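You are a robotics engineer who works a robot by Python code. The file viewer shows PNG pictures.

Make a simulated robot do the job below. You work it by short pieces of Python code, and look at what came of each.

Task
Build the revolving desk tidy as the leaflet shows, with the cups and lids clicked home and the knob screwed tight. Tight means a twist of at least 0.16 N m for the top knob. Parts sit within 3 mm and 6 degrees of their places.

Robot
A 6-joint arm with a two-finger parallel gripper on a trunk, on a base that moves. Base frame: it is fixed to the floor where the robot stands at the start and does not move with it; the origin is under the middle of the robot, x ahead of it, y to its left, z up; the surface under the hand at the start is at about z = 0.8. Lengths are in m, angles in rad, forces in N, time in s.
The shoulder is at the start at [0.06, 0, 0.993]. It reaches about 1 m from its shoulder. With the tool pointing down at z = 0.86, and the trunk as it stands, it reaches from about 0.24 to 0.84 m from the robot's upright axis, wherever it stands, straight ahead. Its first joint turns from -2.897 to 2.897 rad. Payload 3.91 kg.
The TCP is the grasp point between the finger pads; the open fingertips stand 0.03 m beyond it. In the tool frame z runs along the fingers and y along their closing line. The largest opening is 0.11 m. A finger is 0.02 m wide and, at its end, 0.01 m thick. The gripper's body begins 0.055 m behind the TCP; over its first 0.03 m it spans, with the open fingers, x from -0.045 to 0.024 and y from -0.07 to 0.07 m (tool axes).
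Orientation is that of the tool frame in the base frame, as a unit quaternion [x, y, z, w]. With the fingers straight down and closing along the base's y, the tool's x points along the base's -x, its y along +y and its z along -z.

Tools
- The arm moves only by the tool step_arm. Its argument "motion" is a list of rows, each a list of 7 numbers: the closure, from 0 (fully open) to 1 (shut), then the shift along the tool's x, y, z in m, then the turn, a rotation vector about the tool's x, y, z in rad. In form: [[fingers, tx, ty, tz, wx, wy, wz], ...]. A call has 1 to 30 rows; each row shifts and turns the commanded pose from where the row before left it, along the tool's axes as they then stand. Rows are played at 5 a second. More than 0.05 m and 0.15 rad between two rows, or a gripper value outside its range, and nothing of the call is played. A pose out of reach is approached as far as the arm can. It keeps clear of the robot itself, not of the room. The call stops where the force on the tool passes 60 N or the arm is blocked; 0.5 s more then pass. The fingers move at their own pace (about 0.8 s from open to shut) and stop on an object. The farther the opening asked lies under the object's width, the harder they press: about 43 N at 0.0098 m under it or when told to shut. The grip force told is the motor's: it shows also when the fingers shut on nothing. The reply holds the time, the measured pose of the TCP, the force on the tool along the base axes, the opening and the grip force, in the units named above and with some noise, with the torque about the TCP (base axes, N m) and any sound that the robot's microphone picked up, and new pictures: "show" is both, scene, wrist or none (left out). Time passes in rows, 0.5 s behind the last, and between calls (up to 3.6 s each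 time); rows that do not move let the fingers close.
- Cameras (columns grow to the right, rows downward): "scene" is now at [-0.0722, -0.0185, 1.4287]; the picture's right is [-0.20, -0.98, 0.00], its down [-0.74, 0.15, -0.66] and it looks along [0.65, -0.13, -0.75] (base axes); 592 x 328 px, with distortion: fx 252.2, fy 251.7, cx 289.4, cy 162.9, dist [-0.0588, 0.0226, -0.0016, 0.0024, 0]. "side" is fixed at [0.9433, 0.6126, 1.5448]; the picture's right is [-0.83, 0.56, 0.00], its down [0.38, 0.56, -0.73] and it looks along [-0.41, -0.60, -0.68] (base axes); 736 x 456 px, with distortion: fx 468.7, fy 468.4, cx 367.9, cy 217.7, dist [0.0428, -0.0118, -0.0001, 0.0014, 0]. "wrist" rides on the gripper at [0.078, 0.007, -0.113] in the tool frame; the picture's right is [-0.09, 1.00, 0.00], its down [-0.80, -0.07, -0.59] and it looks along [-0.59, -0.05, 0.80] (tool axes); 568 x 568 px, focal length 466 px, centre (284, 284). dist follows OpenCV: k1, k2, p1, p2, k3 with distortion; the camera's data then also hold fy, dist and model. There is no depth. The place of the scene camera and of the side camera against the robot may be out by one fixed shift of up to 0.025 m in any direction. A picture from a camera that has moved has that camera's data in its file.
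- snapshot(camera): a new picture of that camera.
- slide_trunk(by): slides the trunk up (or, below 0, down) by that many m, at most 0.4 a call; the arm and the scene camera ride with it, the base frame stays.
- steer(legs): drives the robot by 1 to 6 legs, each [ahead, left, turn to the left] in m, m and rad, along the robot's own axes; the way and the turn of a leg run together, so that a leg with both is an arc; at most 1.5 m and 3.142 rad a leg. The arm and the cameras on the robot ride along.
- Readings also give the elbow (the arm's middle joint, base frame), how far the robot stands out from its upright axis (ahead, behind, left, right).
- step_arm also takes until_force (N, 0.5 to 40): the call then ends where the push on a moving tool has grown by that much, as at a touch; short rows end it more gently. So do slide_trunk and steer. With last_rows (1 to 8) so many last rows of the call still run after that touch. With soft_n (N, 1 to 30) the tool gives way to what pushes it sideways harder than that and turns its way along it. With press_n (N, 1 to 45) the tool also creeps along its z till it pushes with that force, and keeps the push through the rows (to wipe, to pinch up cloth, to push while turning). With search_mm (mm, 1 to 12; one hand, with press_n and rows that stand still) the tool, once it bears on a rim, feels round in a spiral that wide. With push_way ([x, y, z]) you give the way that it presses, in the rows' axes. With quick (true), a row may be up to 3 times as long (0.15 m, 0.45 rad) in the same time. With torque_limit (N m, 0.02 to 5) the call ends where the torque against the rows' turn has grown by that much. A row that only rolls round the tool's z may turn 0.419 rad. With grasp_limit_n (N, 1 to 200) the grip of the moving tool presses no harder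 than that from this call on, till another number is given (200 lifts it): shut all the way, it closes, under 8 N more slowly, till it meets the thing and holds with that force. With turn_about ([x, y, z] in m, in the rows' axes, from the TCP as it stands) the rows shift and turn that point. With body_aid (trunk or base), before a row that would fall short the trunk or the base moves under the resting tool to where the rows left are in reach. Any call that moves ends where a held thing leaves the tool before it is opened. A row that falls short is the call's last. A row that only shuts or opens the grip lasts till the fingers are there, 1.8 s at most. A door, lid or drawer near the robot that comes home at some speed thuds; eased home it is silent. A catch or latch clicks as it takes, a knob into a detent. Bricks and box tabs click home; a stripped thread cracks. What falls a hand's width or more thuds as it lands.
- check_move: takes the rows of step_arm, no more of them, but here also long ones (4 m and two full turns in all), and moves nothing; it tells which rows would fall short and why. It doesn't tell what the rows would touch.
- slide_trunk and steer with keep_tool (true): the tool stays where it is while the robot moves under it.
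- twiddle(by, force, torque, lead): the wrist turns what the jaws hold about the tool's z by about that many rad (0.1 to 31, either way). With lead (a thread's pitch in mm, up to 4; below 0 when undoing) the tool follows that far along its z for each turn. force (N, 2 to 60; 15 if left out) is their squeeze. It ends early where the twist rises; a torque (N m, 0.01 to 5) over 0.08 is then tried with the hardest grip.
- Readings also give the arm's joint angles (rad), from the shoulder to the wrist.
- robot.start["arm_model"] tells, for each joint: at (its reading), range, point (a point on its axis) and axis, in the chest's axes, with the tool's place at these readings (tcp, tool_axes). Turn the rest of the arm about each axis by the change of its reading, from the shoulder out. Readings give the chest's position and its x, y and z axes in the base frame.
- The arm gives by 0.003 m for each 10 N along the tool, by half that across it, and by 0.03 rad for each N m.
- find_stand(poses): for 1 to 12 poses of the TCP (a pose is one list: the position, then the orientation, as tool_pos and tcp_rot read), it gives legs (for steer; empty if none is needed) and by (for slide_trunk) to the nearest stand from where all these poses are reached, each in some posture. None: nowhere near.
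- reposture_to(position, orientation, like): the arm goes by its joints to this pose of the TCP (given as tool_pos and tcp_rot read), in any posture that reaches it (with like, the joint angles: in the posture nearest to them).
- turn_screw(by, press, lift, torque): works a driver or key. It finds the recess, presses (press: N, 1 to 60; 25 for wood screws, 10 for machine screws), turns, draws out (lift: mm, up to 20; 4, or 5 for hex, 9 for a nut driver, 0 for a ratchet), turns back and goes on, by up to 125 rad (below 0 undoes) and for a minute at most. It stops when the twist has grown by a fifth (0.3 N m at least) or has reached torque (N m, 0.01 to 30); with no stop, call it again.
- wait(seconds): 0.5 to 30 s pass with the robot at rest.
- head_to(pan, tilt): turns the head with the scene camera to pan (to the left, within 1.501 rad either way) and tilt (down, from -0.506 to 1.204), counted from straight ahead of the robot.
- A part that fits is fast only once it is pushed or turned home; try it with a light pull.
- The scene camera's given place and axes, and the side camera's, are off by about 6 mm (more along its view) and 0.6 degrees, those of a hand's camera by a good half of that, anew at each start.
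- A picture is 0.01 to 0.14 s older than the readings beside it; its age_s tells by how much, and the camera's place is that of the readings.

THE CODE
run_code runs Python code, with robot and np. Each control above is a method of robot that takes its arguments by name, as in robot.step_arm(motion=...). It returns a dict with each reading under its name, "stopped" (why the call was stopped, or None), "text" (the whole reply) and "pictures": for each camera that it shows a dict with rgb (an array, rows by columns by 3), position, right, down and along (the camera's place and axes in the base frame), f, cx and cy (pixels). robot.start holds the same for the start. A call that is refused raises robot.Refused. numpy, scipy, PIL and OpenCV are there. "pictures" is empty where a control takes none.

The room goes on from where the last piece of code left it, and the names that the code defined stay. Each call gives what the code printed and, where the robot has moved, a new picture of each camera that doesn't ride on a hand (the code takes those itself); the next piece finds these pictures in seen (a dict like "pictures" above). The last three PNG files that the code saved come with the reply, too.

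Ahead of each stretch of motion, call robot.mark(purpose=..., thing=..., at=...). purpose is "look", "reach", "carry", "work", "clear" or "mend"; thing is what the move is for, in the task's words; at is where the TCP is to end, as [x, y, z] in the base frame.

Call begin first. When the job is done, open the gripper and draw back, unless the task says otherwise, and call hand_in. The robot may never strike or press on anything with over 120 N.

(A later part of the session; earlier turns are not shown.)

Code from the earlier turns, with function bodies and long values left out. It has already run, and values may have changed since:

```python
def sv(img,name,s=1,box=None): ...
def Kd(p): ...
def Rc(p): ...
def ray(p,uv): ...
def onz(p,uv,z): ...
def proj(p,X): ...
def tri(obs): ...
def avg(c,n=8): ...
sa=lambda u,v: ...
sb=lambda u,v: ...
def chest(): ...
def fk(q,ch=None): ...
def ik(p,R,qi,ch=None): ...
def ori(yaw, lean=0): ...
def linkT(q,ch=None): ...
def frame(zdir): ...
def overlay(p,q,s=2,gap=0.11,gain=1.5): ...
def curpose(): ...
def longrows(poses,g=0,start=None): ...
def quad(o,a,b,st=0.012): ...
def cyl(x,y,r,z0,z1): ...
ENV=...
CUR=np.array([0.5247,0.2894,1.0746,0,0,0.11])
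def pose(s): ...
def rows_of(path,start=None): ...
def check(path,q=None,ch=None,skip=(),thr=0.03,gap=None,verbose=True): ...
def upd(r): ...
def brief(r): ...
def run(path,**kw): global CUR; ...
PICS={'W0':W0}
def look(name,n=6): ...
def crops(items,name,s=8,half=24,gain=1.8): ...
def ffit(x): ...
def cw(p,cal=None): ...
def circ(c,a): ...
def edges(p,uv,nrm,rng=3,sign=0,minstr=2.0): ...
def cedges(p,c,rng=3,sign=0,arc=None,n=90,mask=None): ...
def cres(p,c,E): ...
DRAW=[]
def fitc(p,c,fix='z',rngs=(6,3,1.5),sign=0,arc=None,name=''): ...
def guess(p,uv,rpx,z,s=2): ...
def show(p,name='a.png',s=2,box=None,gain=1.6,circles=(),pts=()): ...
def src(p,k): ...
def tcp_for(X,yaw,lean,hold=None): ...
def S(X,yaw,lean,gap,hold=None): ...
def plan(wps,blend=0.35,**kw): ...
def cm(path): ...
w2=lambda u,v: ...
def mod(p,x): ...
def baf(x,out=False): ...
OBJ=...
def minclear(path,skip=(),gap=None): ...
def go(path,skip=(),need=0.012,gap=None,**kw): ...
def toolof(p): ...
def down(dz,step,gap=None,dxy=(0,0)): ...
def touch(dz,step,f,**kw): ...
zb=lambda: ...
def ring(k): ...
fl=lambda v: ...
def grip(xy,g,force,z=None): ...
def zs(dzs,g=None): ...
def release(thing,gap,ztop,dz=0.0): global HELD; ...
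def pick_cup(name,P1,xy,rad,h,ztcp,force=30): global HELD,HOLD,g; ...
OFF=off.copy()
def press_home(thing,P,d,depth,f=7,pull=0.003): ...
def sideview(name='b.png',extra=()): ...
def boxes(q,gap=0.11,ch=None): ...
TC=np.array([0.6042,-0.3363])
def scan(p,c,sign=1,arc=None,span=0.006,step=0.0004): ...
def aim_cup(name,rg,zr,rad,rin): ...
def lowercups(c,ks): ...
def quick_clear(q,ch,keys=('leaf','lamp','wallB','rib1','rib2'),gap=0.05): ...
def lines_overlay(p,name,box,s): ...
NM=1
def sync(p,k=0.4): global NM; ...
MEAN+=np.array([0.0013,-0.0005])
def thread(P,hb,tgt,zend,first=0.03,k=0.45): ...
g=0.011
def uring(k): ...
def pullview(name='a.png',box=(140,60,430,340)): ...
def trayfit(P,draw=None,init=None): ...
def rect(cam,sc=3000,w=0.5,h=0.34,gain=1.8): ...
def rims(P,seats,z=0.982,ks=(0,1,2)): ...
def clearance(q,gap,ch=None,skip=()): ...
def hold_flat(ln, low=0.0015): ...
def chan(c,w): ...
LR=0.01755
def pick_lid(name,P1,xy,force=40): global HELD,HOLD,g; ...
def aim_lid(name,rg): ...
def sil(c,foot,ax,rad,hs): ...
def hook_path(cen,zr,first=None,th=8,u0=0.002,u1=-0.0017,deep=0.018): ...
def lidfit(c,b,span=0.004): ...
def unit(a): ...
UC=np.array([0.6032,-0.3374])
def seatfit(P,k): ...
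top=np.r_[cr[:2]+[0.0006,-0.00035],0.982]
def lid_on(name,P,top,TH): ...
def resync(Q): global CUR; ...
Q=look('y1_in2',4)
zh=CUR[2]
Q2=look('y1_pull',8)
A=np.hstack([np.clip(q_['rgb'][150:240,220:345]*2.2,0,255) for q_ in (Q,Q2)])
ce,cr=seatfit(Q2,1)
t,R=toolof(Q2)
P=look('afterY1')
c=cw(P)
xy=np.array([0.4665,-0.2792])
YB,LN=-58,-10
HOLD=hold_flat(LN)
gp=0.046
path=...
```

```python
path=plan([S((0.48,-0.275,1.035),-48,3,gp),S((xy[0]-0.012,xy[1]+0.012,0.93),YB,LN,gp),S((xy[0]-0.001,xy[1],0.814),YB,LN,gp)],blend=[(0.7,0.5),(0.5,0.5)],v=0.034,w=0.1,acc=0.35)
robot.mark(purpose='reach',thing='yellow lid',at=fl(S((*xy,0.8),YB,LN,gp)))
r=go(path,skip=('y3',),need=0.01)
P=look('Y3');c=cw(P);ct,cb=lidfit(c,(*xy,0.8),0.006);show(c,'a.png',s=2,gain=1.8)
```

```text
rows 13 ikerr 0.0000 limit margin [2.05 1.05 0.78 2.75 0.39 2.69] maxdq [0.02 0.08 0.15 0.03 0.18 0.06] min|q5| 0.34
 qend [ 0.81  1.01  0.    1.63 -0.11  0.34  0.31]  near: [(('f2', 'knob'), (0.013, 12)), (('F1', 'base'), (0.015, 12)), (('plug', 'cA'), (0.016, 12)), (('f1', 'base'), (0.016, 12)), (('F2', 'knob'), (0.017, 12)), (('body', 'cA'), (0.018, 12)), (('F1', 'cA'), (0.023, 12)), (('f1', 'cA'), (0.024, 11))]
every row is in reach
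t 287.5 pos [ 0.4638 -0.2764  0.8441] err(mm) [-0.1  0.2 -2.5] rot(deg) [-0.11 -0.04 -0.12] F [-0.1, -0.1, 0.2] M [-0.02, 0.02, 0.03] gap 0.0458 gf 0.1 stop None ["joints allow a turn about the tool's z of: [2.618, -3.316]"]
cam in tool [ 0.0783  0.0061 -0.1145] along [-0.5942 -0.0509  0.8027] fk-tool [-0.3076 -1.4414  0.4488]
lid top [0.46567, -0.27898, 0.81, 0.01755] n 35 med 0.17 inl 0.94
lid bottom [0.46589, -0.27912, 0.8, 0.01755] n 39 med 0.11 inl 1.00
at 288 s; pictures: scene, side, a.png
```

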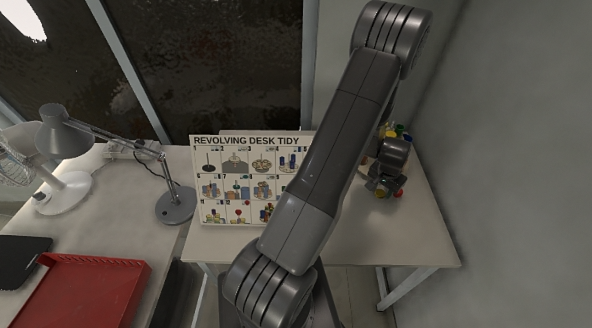

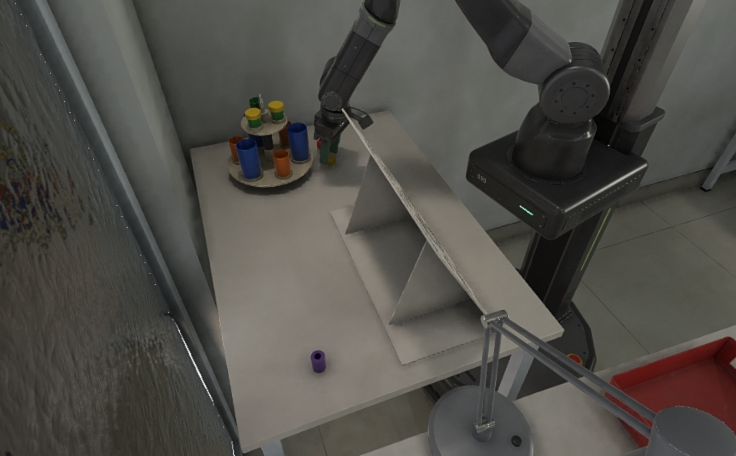

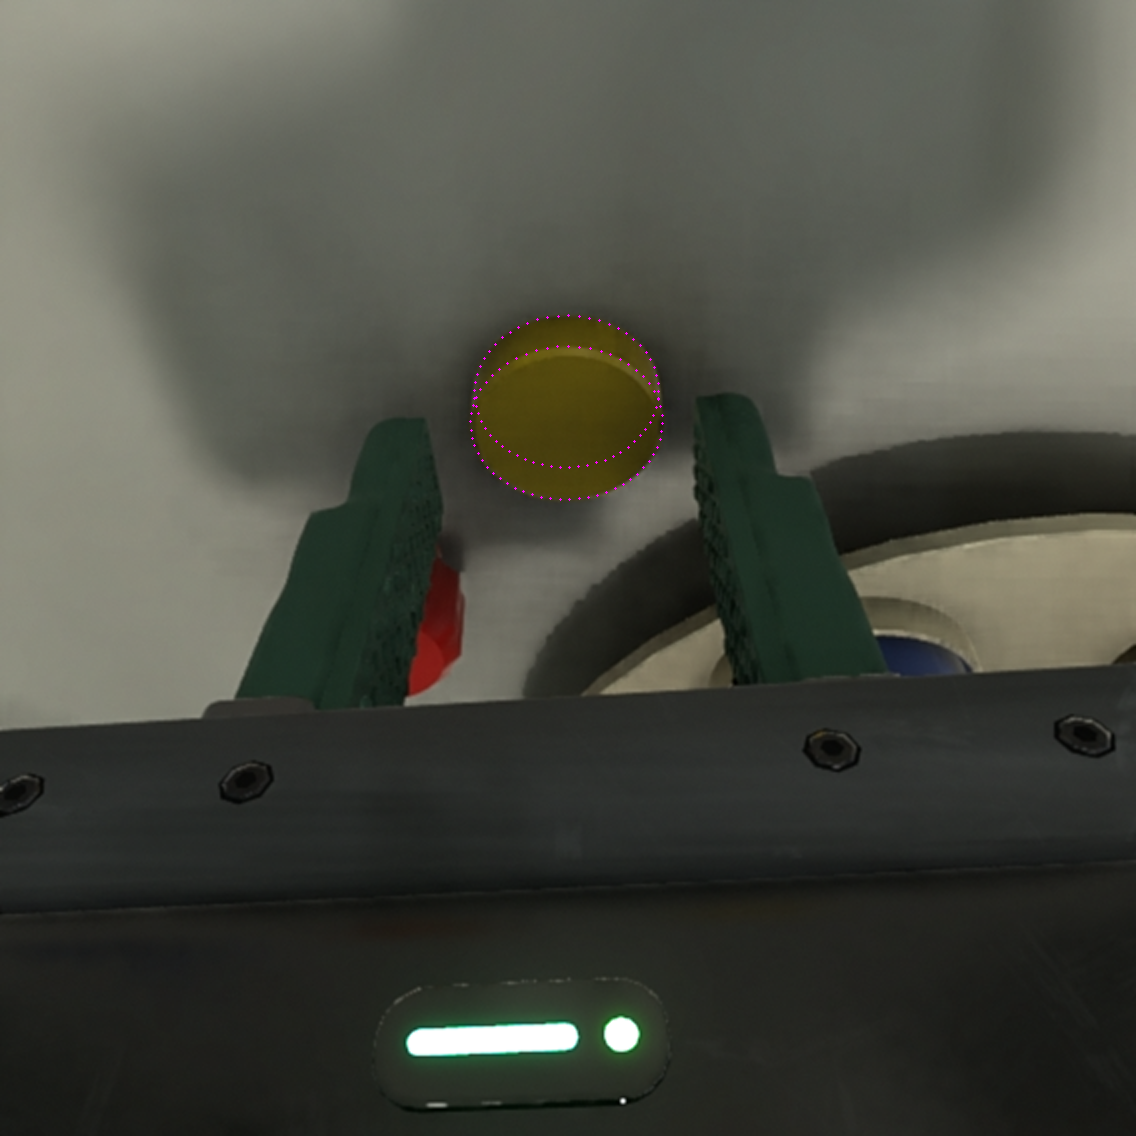

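```python
print(OFF,MEAN,NM);OFF[:2]=MEAN;NM=2
CUR[2]=toolof(P)[0][2]+0.0008
h0=pick_lid('y3',P,(ct[:2]+cb[:2])/2)
R3=rims(PICS['afterY1'],[0,0,np.r_[uring(2),0]],ks=(2,));DRAW.clear()
c_=cw(PICS['afterY1']);hubc,_=fitc(c_,[*UC,0.968,0.0118],rngs=(4,2,1),fix='zr',name='hub');DRAW.clear()
print(R3[2][:2]-hubc[:2])
```

```text
[ 0.0019 -0.0034  0.012 ] [ 0.0019 -0.0036] 6
  landing err [-0.4 -0.3]
t 289.3 pos [ 0.4656 -0.2773  0.8332] err(mm) [ 1.4 -0.8  0.9] rot(deg) [-0.11 -0.04 -0.12] F [0.5, -0.1, 0.0] M [0.03, 0.02, -0.02] gap 0.0338 gf 43.1 stop None ['mean force: [-0.26, 0.16, -0.29]', "joints allow a turn about the tool's z of: [2.618, -3.316]"]
cam in tool [ 0.0782  0.0071 -0.1138] along [-0.5932 -0.052   0.8034] fk-tool [-1.2289 -1.4408  1.1258]
lid top [0.4664, -0.27991, 0.81, 0.01755] n 33 med 0.19 inl 1.00
lid bottom [0.46665, -0.27977, 0.8, 0.01755] n 39 med 0.09 inl 0.97
hold [ 0.0035 -0.0001  0.0335]
  landing err [ 1.  -1.3]
rim2 [0.60379, -0.37119, 0.982, 0.01316] n 75 med 0.08 inl 0.96
   rim-seat [1.72 0.3 ]
hub [0.60349, -0.33789, 0.968, 0.0118] n 53 med 0.14 inl 0.89
[ 0.0003 -0.0333]
at 289 s; pictures: scene, side, b.png
```

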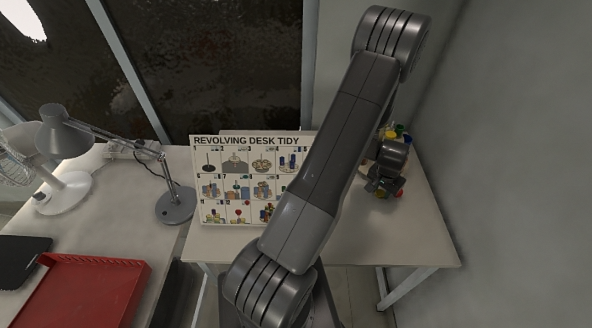

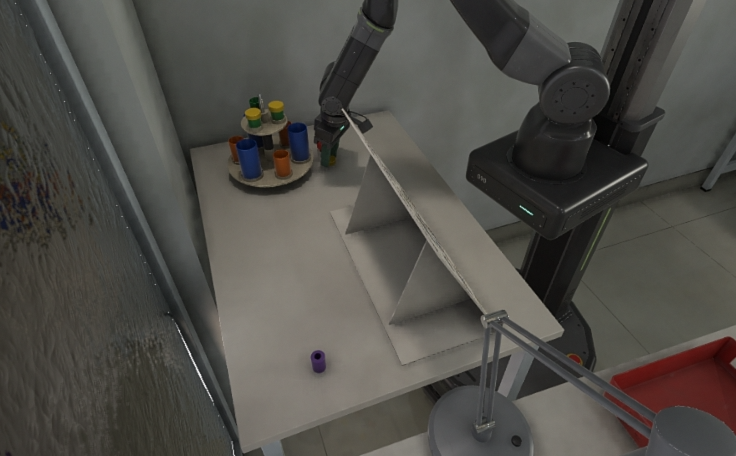

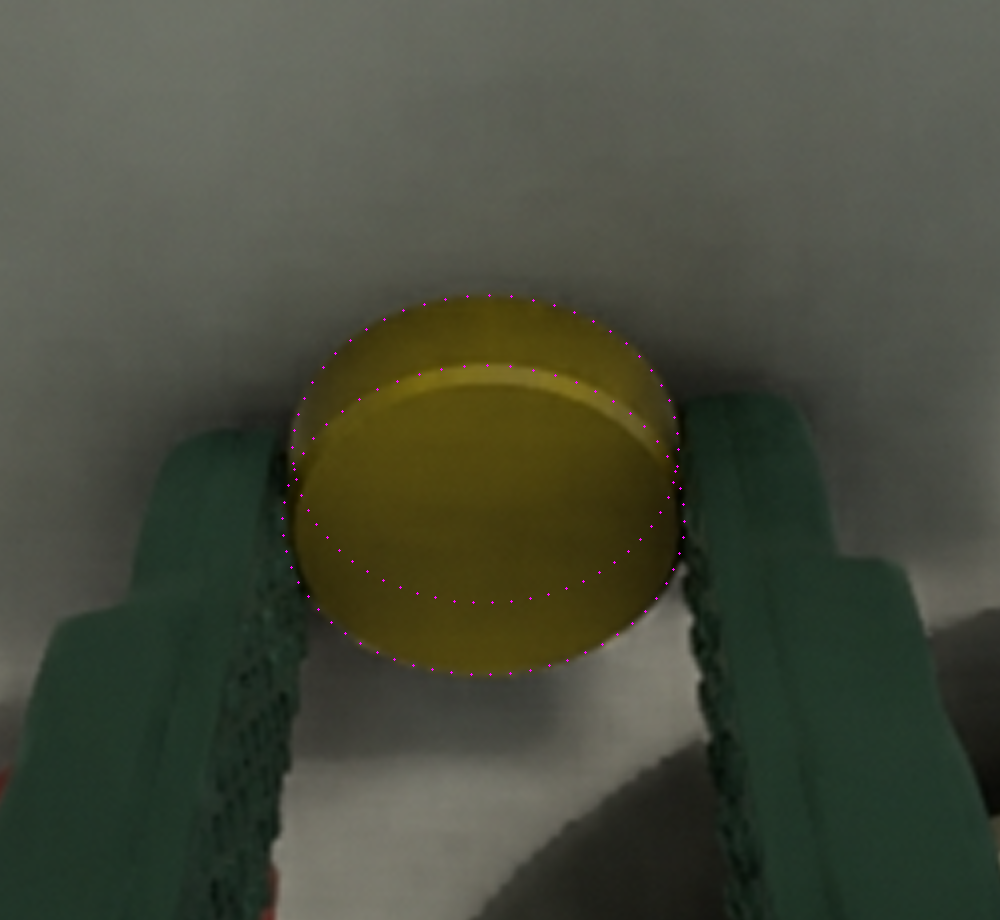

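```python
UA=29.6;Y2=-80;TH=8;rg=np.array([0.6035,-0.3712]);a_=rg+0.002*unit(Y2)
path=plan([S((h0[0]-0.012,h0[1]+0.010,0.95),YB,LN,g),S((0.49,-0.33,1.04),-63,LN+2,g),S((a_[0],a_[1]-0.004,1.045),Y2,LN+TH,g),S((*a_,0.992),Y2,LN+TH,g)],blend=[(0.35,0.5),0.5,(0.45,0.6)],v=0.04,acc=0.4)
robot.mark(purpose='carry',thing='yellow lid',at=fl(path[-1]))
r=go(path,need=0.005)
P=look('y3_aim');c=cw(P);t,R=toolof(P);hb=t+R@HOLD;print(hb)
x,seats=trayfit(P,'a.png')
```

```text
rows 13 ikerr 0.0000 limit margin [2.04 1.04 0.78 2.75 0.7  2.36] maxdq [0.02 0.09 0.17 0.02 0.13 0.1 ] min|q5| 0.33
 qend [ 0.76  1.02  0.    0.85 -0.02  1.25  0.64]  near: [(('held', 'u2'), (0.01, 12)), (('f1', 'u2'), (0.013, 12)), (('f2', 'u2'), (0.013, 12)), (('held', 'rod'), (0.014, 12)), (('plug', 'cA'), (0.017, 0)), (('body', 'cA'), (0.018, 0)), (('f2', 'knob'), (0.018, 0)), (('F2', 'knob'), (0.019, 0)), (('F1', 'base'), (0.02, 0)), (('f1', 'base'), (0.021, 0))]
every row is in reach
t 292.3 pos [ 0.6019 -0.3733  1.0256] err(mm) [-2.4  2.1 -0. ] rot(deg) [-0.04  0.09 -0.18] F [0.3, -0.3, -0.4] M [-0.02, 0.0, -0.02] gap 0.0338 gf 42.9 stop None ["joints allow a turn about the tool's z of: [2.269, -3.491]"]
cam in tool [ 0.0782  0.0063 -0.115 ] along [-0.5934 -0.0516  0.8033] fk-tool [-0.3981 -1.6857  1.0141]
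[ 0.601  -0.3715  0.9927]
tilt/yaw [-0.79 -0.17 29.76] pos [ 0.6035 -0.3366  0.9384] inl 0.78 264 held-seat [-2.36 -0.89 49.89]
at 292 s; pictures: scene, side, a.png
```

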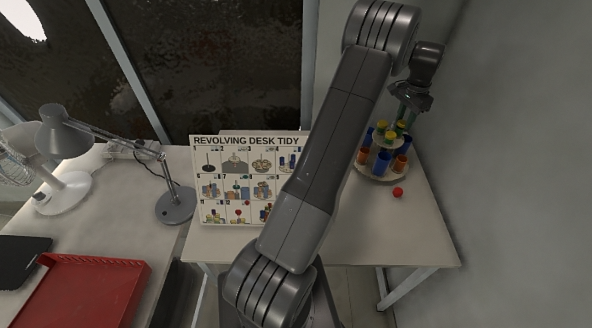

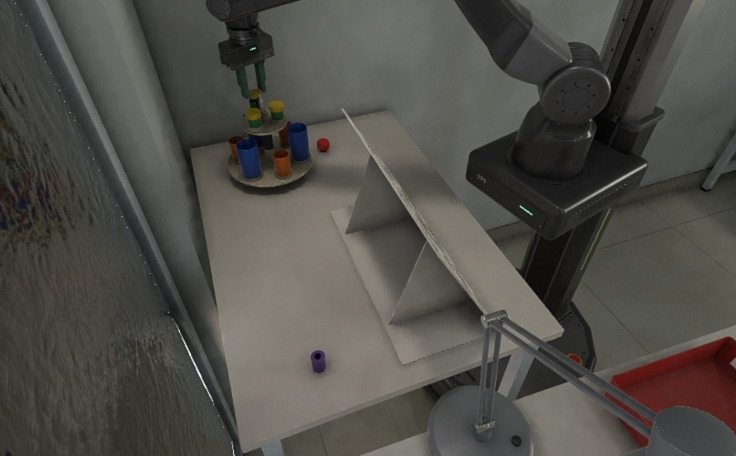

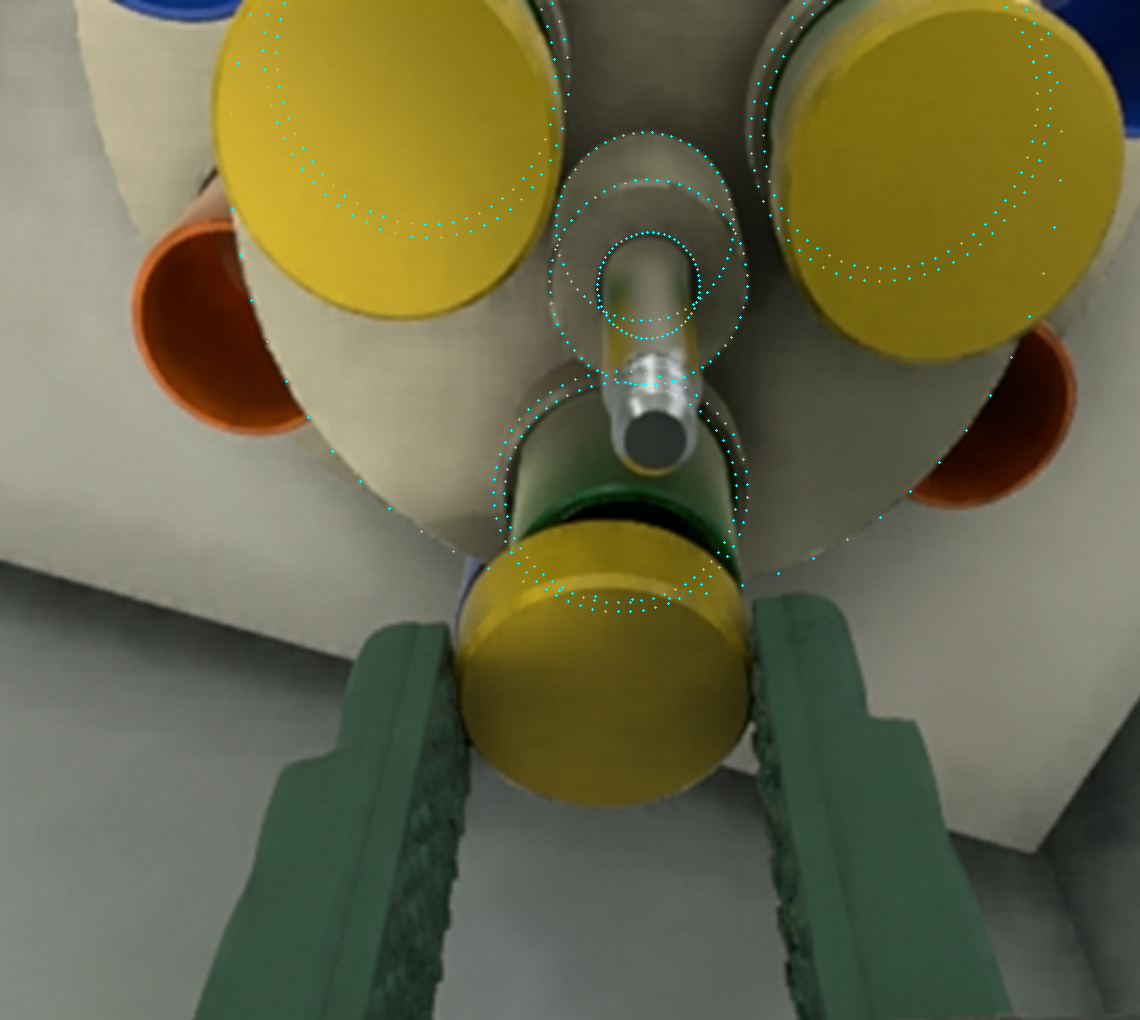

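```python
cr,_=fitc(c,scan(c,[*seats[2][:2],0.9824,0.0133],span=0.002,arc=[(35,125)]),rngs=(2,1),fix='zr',sign=1,arc=[(35,125)],name='rim')
show(c,'b.png',s=5,box=(190,110,380,290),gain=2.4);print((cr[:2]-seats[2][:2])*1e3)
assert np.linalg.norm(cr[:2]-seats[2][:2])<0.0013
top=np.r_[0.7*cr[:2]+0.3*seats[2][:2],0.9826]
def hook_path(cen,zr,first=None,th=8,u0=0.002,u1=-0.0017,deep=0.018):
    yw,ln,g_=CUR[3:];u=unit(yw)*np.sign(th);ln=LN
    K=(first or [])+[(u0,0.002,th),(u0,0.0005,th),((u0+u1)/2,0.0003,th),(u1,0.0,th),(u1,-0.001,th*0.85),(u1,-0.0022,th*0.6),(u1*0.65,-0.0035,th*0.3),(0,-0.005,0)]
    K+=[(0,-w,0) for w in np.arange(0.0075,deep,0.0025)]
    return np.array([S((*(cen+u*a),zr+w),yw,ln+t_,g_) for a,w,t_ in K])
r,Q=lid_on('y3',P,top,TH);resync(Q);x,seats=trayfit(Q)
```

```text
rim [0.60369, -0.36927, 0.9824, 0.0133] n 21 med 0.21 inl 0.90
[0.3002 1.38  ]
Traceback (most recent call last):
  File "code127", line 3, in <module>
    assert np.linalg.norm(cr[:2]-seats[2][:2])<0.0013
           ^^^^^^^^^^^^^^^^^^^^^^^^^^^^^^^^^^^^^^^^^^
AssertionError
at 292 s; pictures: b.png
```

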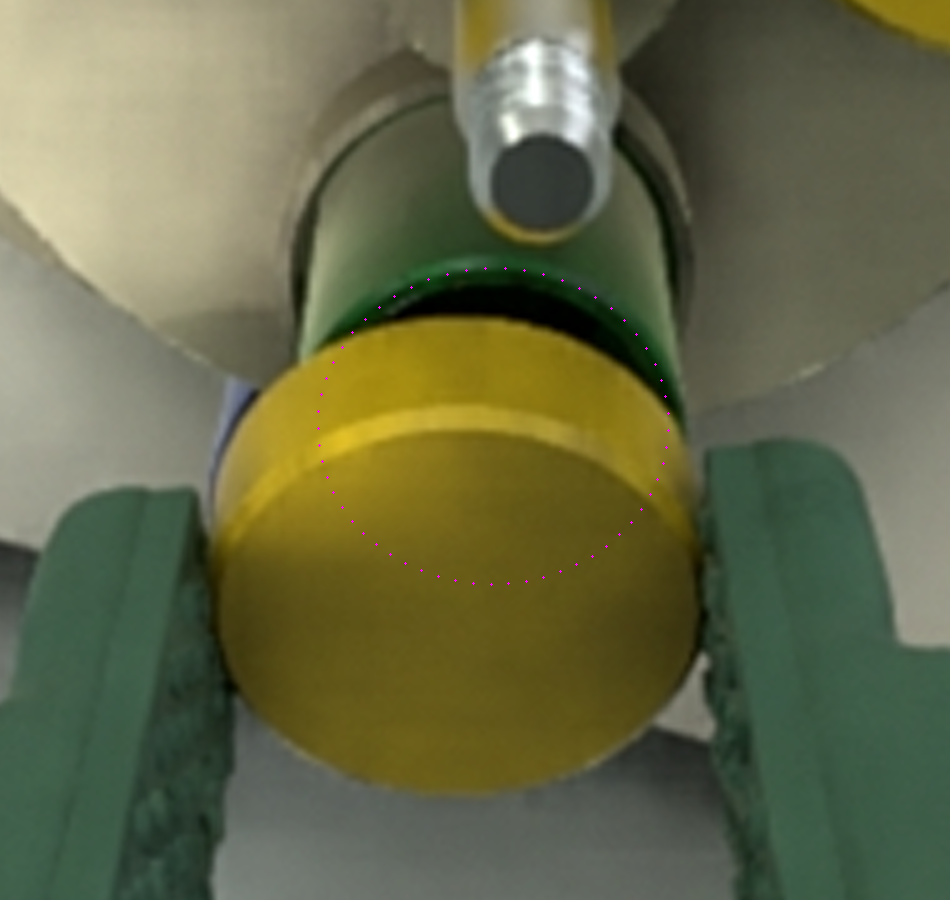

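```python
cl_=dict(c);cl_['rgb']=np.repeat(np.minimum(c['rgb'][...,1:2].astype(float),16)*8,3,2)
cr,_=fitc(cl_,[*seats[2][:2],0.9824,0.0133],rngs=(2,1),fix='zr',sign=1,arc=[(35,115)],name='rim')
show(c,'b.png',s=5,box=(190,110,380,290),gain=2.4);print((cr[:2]-seats[2][:2])*1e3)
assert np.linalg.norm(cr[:2]-seats[2][:2])<0.001
top=np.r_[0.7*cr[:2]+0.3*seats[2][:2],0.9826]
def hook_path(cen,zr,first=None,th=8,u0=0.002,u1=-0.0017,deep=0.018):
    yw,ln,g_=CUR[3:];u=unit(yw)*np.sign(th);ln=LN
    K=(first or [])+[(u0,0.002,th),(u0,0.0005,th),((u0+u1)/2,0.0003,th),(u1,0.0,th),(u1,-0.001,th*0.85),(u1,-0.0022,th*0.6),(u1*0.65,-0.0035,th*0.3),(0,-0.005,0)]
    K+=[(0,-w,0) for w in np.arange(0.0075,deep,0.0025)]
    return np.array([S((*(cen+u*a),zr+w),yw,ln+t_,g_) for a,w,t_ in K])
r,Q=lid_on('y3',P,top,TH);resync(Q);x,seats=trayfit(Q)
```

```text
rim [0.60348, -0.37059, 0.9824, 0.0133] n 19 med 0.10 inl 1.00
[0.084  0.0658]
  landing err [-2.5  1.2]
t 295.8 pos [ 0.6044 -0.3674  1.0071] err(mm) [ 1.3  0.8 10.9] rot(deg) [ 0.   -0.2  -0.21] F [0.5, -0.4, 2.3] M [-0.06, 0.03, 0.01] gap 0.0338 gf 43.3 stop stopped in row 15: the force on the tool changed by as much as was asked; the commanded pose now lies on the row's line, as far along as the tool got ["joints allow a turn about the tool's z of: [2.269, -3.665]", 'heard: snap', "stopped in row 15: the force on the tool changed by as much as was asked; the commanded pose now lies on the row's line, as far along as the tool got"]
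cam in tool [ 0.0761  0.0076 -0.1153] along [-0.5909 -0.0515  0.8051] fk-tool [-0.5694 -1.8627  1.1494]
bottom [ 0.6049 -0.3706  0.9744] of 16 rows
CUR [  0.6045  -0.3683   1.008  -80.1883  -9.9226   0.0231]
tilt/yaw [ 1.18 -0.4  30.71] pos [ 0.6042 -0.3367  0.9378] inl 0.68 229 held-seat [ 0.31  0.25 33.3 ]
at 296 s; pictures: scene, side, b.png, a.png
```

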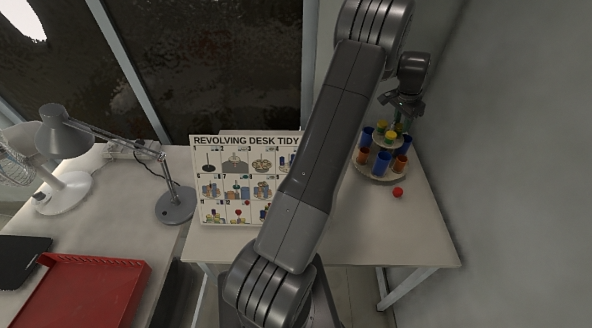

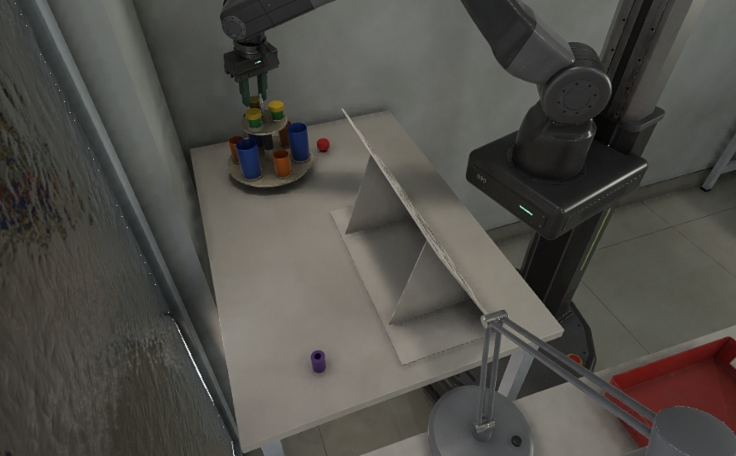

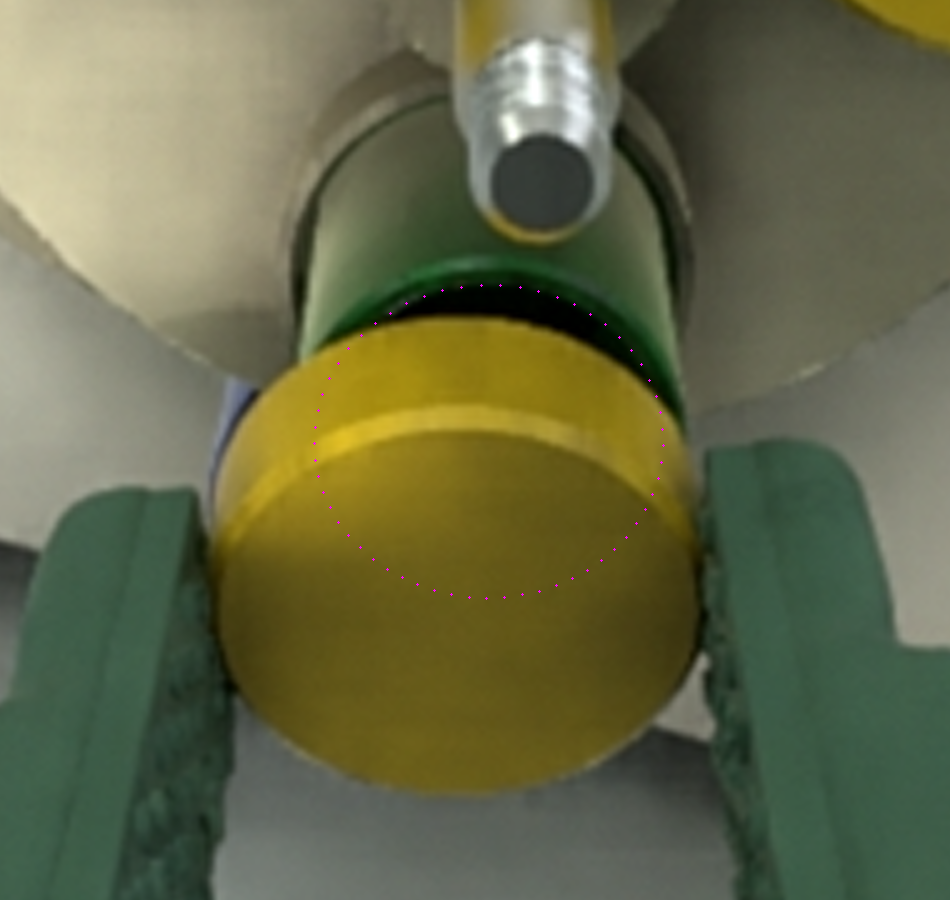

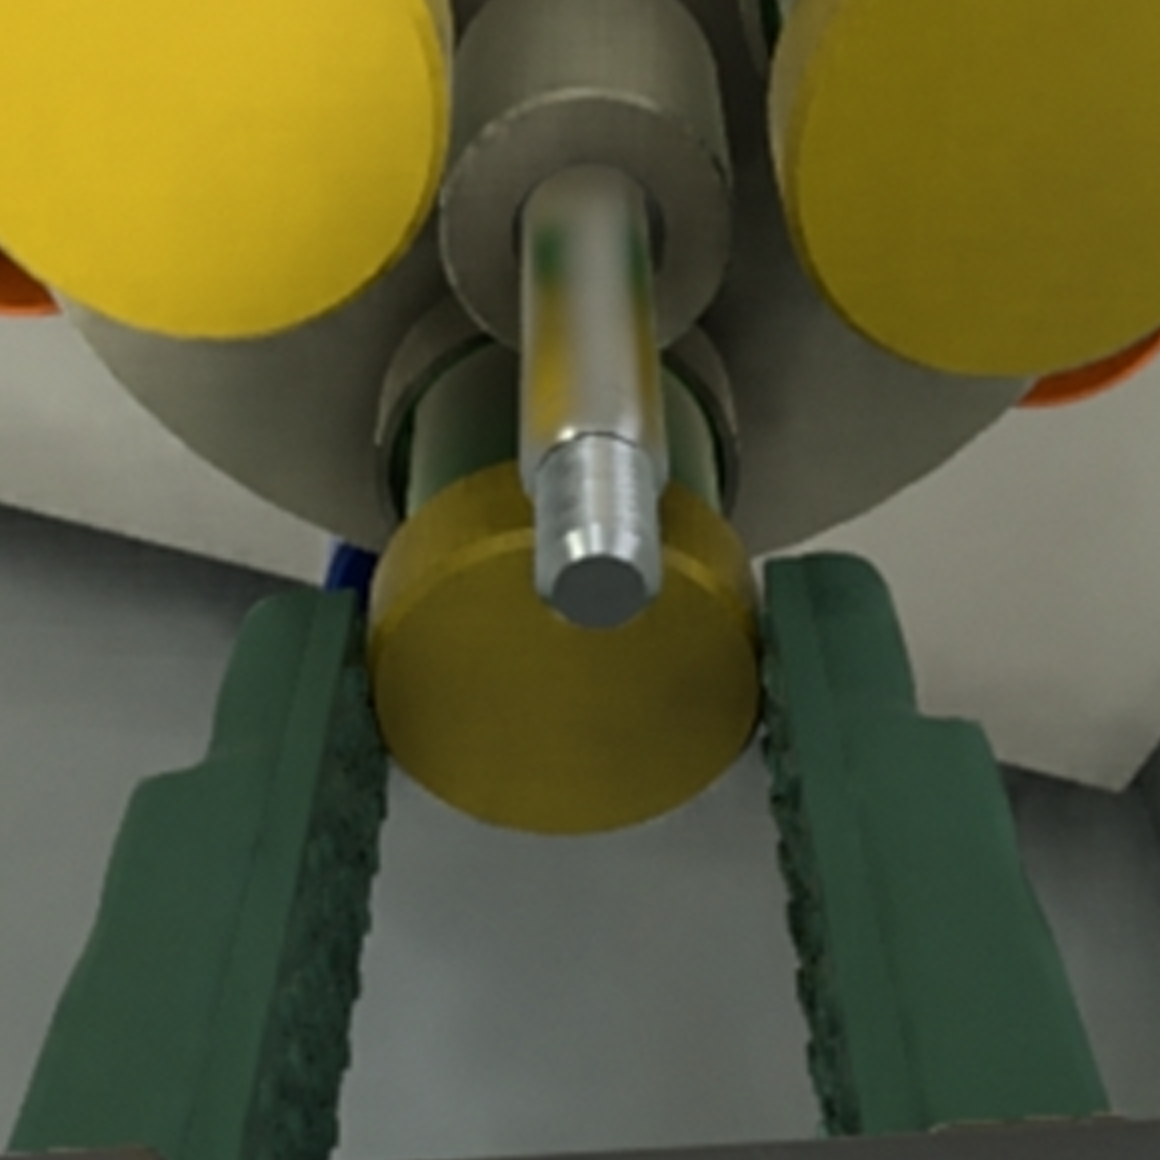

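```python
zh=CUR[2]
r=run(zs([0.003,0.006,0.006]))
Q2=look('y3_pull',8);print(toolof(Q2)[0][2]-zh);x2,seats2=trayfit(Q2)
A=np.hstack([np.clip(q_['rgb'][115:225,220:345]*3.0,0,255) for q_ in (Q,Q2)]);sv(A,'a.png',6)
```

```text
t 296.5 pos [ 0.6038 -0.3697  1.0137] err(mm) [-0.7 -1.4 -0.3] rot(deg) [ 0.09 -0.19  0.14] F [0.1, 0.5, -1.1] M [-0.04, -0.02, 0.02] gap 0.0338 gf 42.5 stop None ["joints allow a turn about the tool's z of: [2.269, -3.665]"]
cam in tool [ 0.0779  0.0079 -0.1135] along [-0.5929 -0.0536  0.8034] fk-tool [ 0.0932 -0.6095  0.4979]
0.005894877232639706
tilt/yaw [ 0.27 -0.18 31.18] pos [ 0.6036 -0.3377  0.9379] inl 0.70 244 held-seat [ 0.08 -0.41 38.54]
at 297 s; pictures: scene, side, a.png
```

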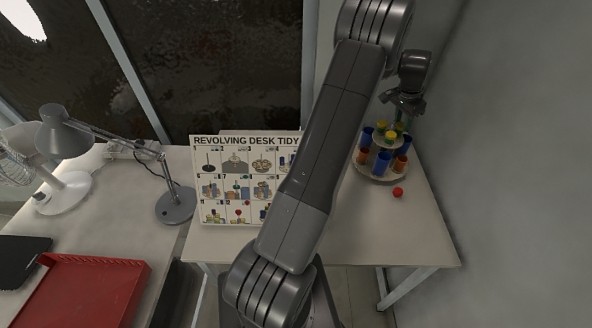

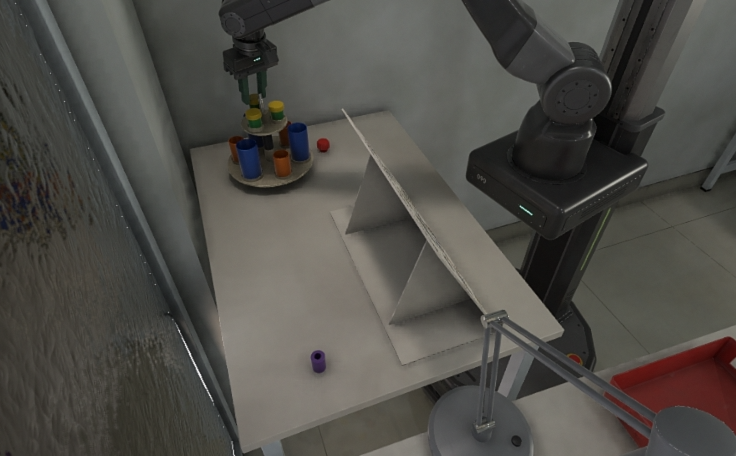

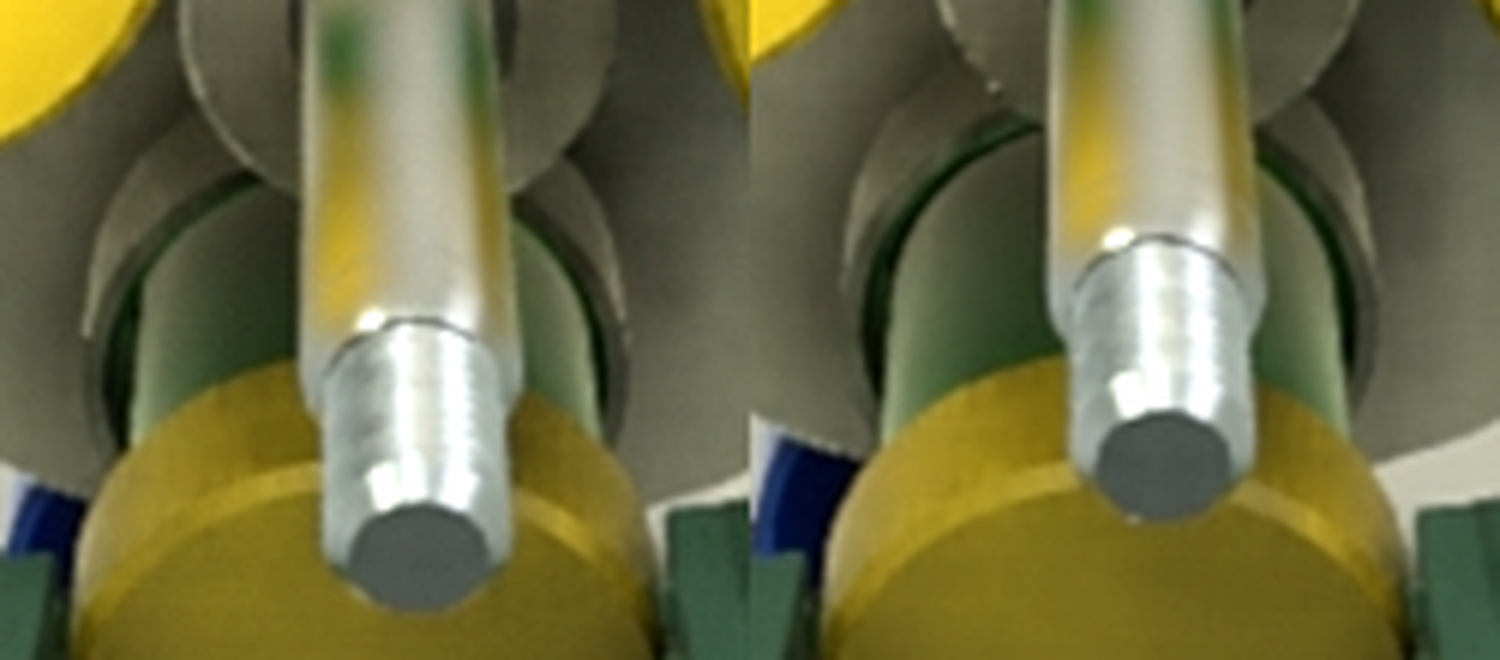

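```python
r=release('yellow lid',0.044,1.062,dz=-0.0057)
UA=31.0
for k in range(3): ENV['u%d'%k]=np.r_[cyl(*uring(k),0.015,0.942,0.974),cyl(*uring(k),LR,0.974,0.9855),cyl(*uring(k),0.012,0.985,0.9855),cyl(*uring(k),0.006,0.985,0.9855)]
P=look('afterY3');c=cw(P);show(c,'a.png',s=2,gain=1.8)
xy=np.array([0.787,0.2188]);gp=0.044
for YB,LN in ((-75,0),(-60,0),(-45,0)):
    HOLD=np.array([0,0,0.0515])
    path=plan([S((0.66,-0.33,1.03),-78,-6,gp),S((0.745,-0.12,1.03),YB,LN,gp),S((xy[0],xy[1]-0.005,0.97),YB,LN,gp),S((*xy,0.819),YB,LN,gp)],blend=[(0.7,0.3),0.5,(0.45,0.6)])
    check(path,skip=('purple',),thr=0.06)
print(path.round(3))
```

```text
t 298.2 pos [ 0.6081 -0.3671  1.0626] err(mm) [3.6 1.2 0.6] rot(deg) [-0.41 -0.07  0.12] F [0.5, -0.4, 0.0] M [0.0, -0.02, -0.01] gap 0.0441 gf 0.1 stop None ["joints allow a turn about the tool's z of: [2.269, -3.665]"]
cam in tool [ 0.0778  0.0054 -0.1142] along [-0.591  -0.0516  0.8049] fk-tool [-1.3934 -0.3562 -0.1264]
rows 19 ikerr 0.0000 limit margin [2.15 0.91 0.86 2.75 0.73 1.46] maxdq [0.07 0.07 0.04 0.02 0.07 0.07] min|q5| 0.91
 qend [-0.23  1.15  0.    1.09 -0.    0.91  1.54]  near: [(('f2', 'rod'), (0.028, 0)), (('f1', 'rod'), (0.036, 0)), (('F2', 'rod'), (0.045, 0)), (('f2', 'u2'), (0.049, 0)), (('f1', 'u0'), (0.051, 0)), (('f1', 'u2'), (0.054, 0)), (('f2', 'u1'), (0.054, 0)), (('F1', 'rod'), (0.054, 0)), (('f2', 'u0'), (0.057, 1))]
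rows 19 ikerr 0.0000 limit margin [2.15 0.91 0.86 2.75 0.73 1.72] maxdq [0.07 0.07 0.04 0.02 0.07 0.07] min|q5| 0.91
 qend [-0.23  1.15  0.    1.09 -0.    0.91  1.28]  near: [(('f2', 'rod'), (0.028, 0)), (('f1', 'rod'), (0.036, 0)), (('F2', 'rod'), (0.045, 0)), (('f2', 'u2'), (0.049, 0)), (('f1', 'u0'), (0.051, 0)), (('f1', 'u2'), (0.054, 0)), (('f2', 'u1'), (0.054, 0)), (('F1', 'rod'), (0.054, 0)), (('f2', 'u0'), (0.057, 1))]
rows 19 ikerr 0.0000 limit margin [2.15 0.91 0.86 2.75 0.74 1.99] maxdq [0.07 0.07 0.04 0.02 0.07 0.07] min|q5| 0.91
 qend [-0.23  1.15  0.    1.09 -0.    0.91  1.02]  near: [(('f2', 'rod'), (0.028, 0)), (('f1', 'rod'), (0.036, 0)), (('F2', 'rod'), (0.045, 0)), (('f2', 'u2'), (0.049, 0)), (('f1', 'u0'), (0.051, 0)), (('f1', 'u2'), (0.054, 0)), (('f2', 'u1'), (0.054, 0)), (('F1', 'rod'), (0.054, 0)), (('f2', 'u0'), (0.057, 1))]
[[  0.616  -0.359   1.066 -79.713  -9.071   0.044]
 [  0.641  -0.335   1.074 -77.99   -7.266   0.044]
 [  0.666  -0.3     1.08  -73.693  -5.483   0.044]
 [  0.686  -0.261   1.081 -67.756  -4.137   0.044]
 [  0.703  -0.221   1.081 -61.282  -2.96    0.044]
 [  0.718  -0.18    1.08  -55.719  -1.949   0.044]
 [  0.731  -0.139   1.077 -51.619  -1.203   0.044]
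 [  0.741  -0.096   1.073 -48.692  -0.671   0.044]
 [  0.75   -0.054   1.068 -46.725  -0.314   0.044]
 [  0.758  -0.012   1.061 -45.549  -0.1     0.044]
 [  0.764   0.031   1.054 -45.043  -0.008   0.044]
 [  0.769   0.074   1.047 -45.      0.      0.044]
 [  0.775   0.115   1.036 -45.      0.      0.044]
 [  0.78    0.155   1.019 -45.      0.      0.044]
 [  0.784   0.19    0.994 -45.      0.      0.044]
 [  0.787   0.212   0.957 -45.      0.      0.044]
 [  0.787   0.217   0.914 -45.      0.      0.044]
 [  0.787   0.218   0.882 -45.      0.      0.044]
 [  0.787   0.219   0.87  -45.      0.      0.044]]
at 298 s; pictures: scene, side, a.png
```

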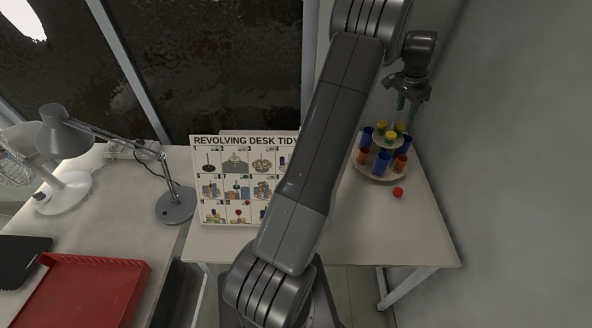

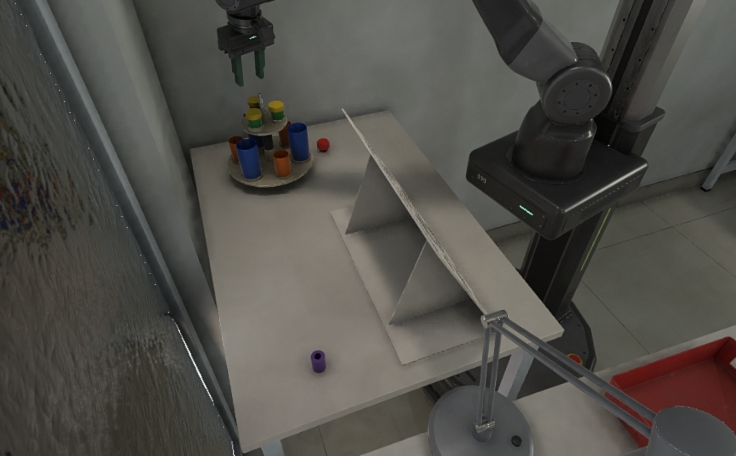

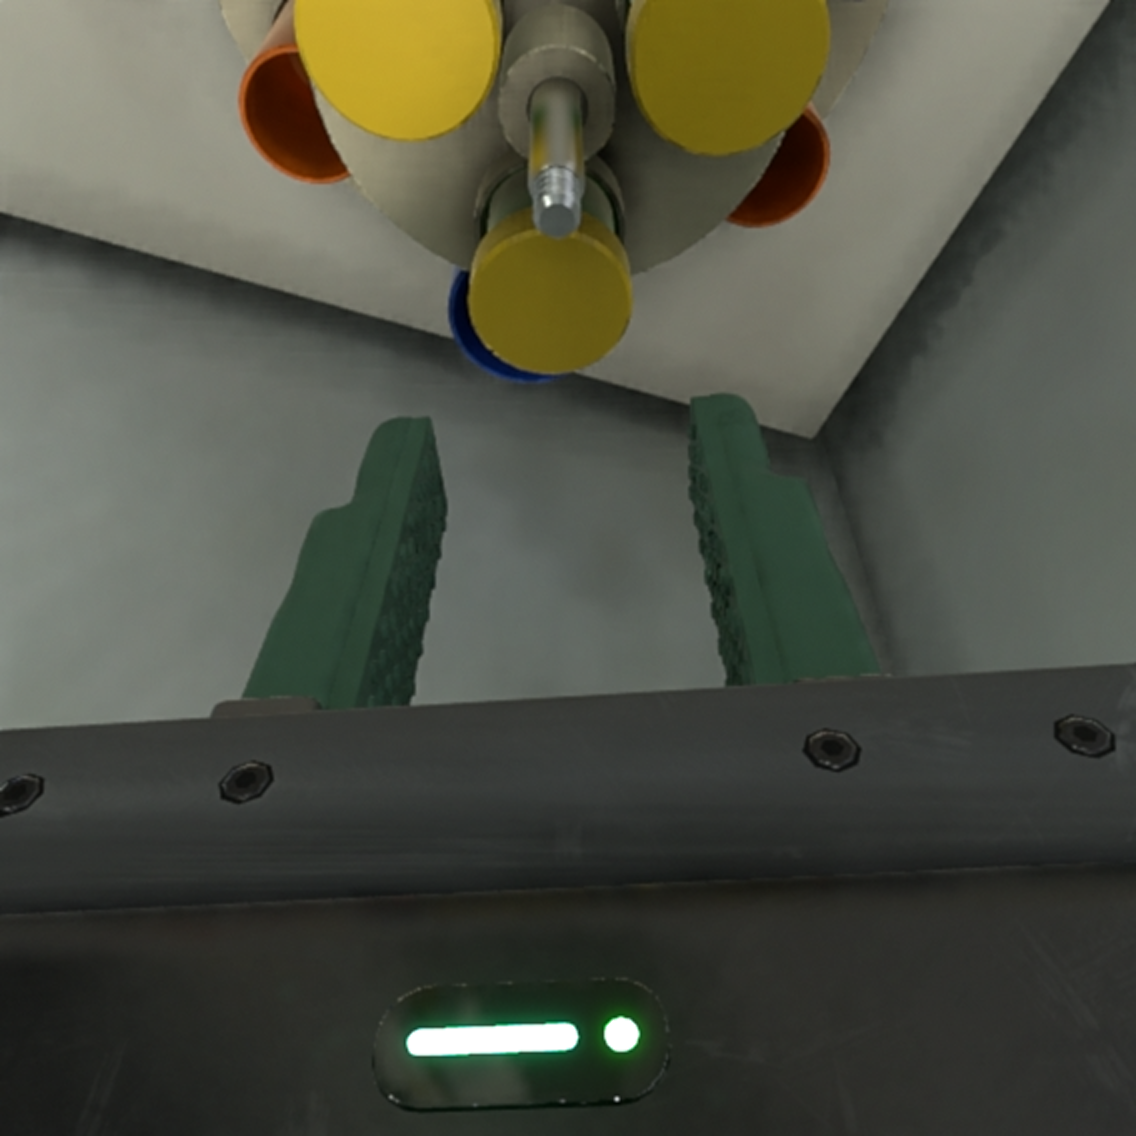

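```python
YB,LN=-78,0;OFF[:2]=MEAN;NM=1
path=plan([S((0.66,-0.33,1.03),-79,-6,gp),S((0.745,-0.12,1.03),YB,LN,gp),S((xy[0],xy[1]-0.005,0.97),YB,LN,gp),S((xy[0]-0.001,xy[1],0.820),YB,LN,gp)],blend=[(0.7,0.3),0.5,(0.45,0.6)])
robot.mark(purpose='reach',thing='purple spacer',at=fl(S((*xy,0.8),YB,LN,gp)))
r=go(path,skip=('purple',),need=0.02)
P=look('P1');c=cw(P)
cp_=chan(c,(0.3,-1,0.7))
cb,_=fitc(c,scan(c,[*xy,0.8,0.0118],arc=[(10,170)],span=0.008),rngs=(3,2,1),fix='zr',sign=1,arc=[(5,175)],name='foot')
ct,_=fitc(c,[*cb[:2],0.835,0.0118],rngs=(5,3,1),fix='zr',sign=1,arc=[(185,355)],name='top')
ci,_=fitc(c,[*ct[:2],0.835,0.0061],rngs=(3,2,1),sign=1,name='bore')
show(c,'a.png',s=4,box=(140,70,430,330),gain=2)
```

```text
rows 19 ikerr 0.0000 limit margin [2.15 0.92 0.86 2.75 0.72 1.41] maxdq [0.07 0.07 0.04 0.02 0.07 0.07] min|q5| 0.91
 qend [-0.23  1.14  0.    1.09 -0.    0.91  1.59]  near: [(('f2', 'rod'), (0.028, 0))]
every row is in reach
t 302.5 pos [0.7838 0.222  0.8704] err(mm) [-2.2  3.2 -1.1] rot(deg) [-0.39 -0.12  0.18] F [-0.6, -0.8, 0.5] M [0.0, 0.01, 0.0] gap 0.0441 gf 0.1 stop None ["joints allow a turn about the tool's z of: [1.396, -4.538]"]
cam in tool [ 0.0774  0.0061 -0.1134] along [-0.5915 -0.0519  0.8045] fk-tool [-0.757  -1.0214  0.7902]
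foot [0.78634, 0.21947, 0.8, 0.0118] n 39 med 0.10 inl 0.95
top [0.78612, 0.22036, 0.835, 0.0118] n 42 med 0.08 inl 1.00
bore [0.78622, 0.21986, 0.835, 0.00606] n 76 med 0.14 inl 0.95
at 303 s; pictures: scene, side, a.png
```

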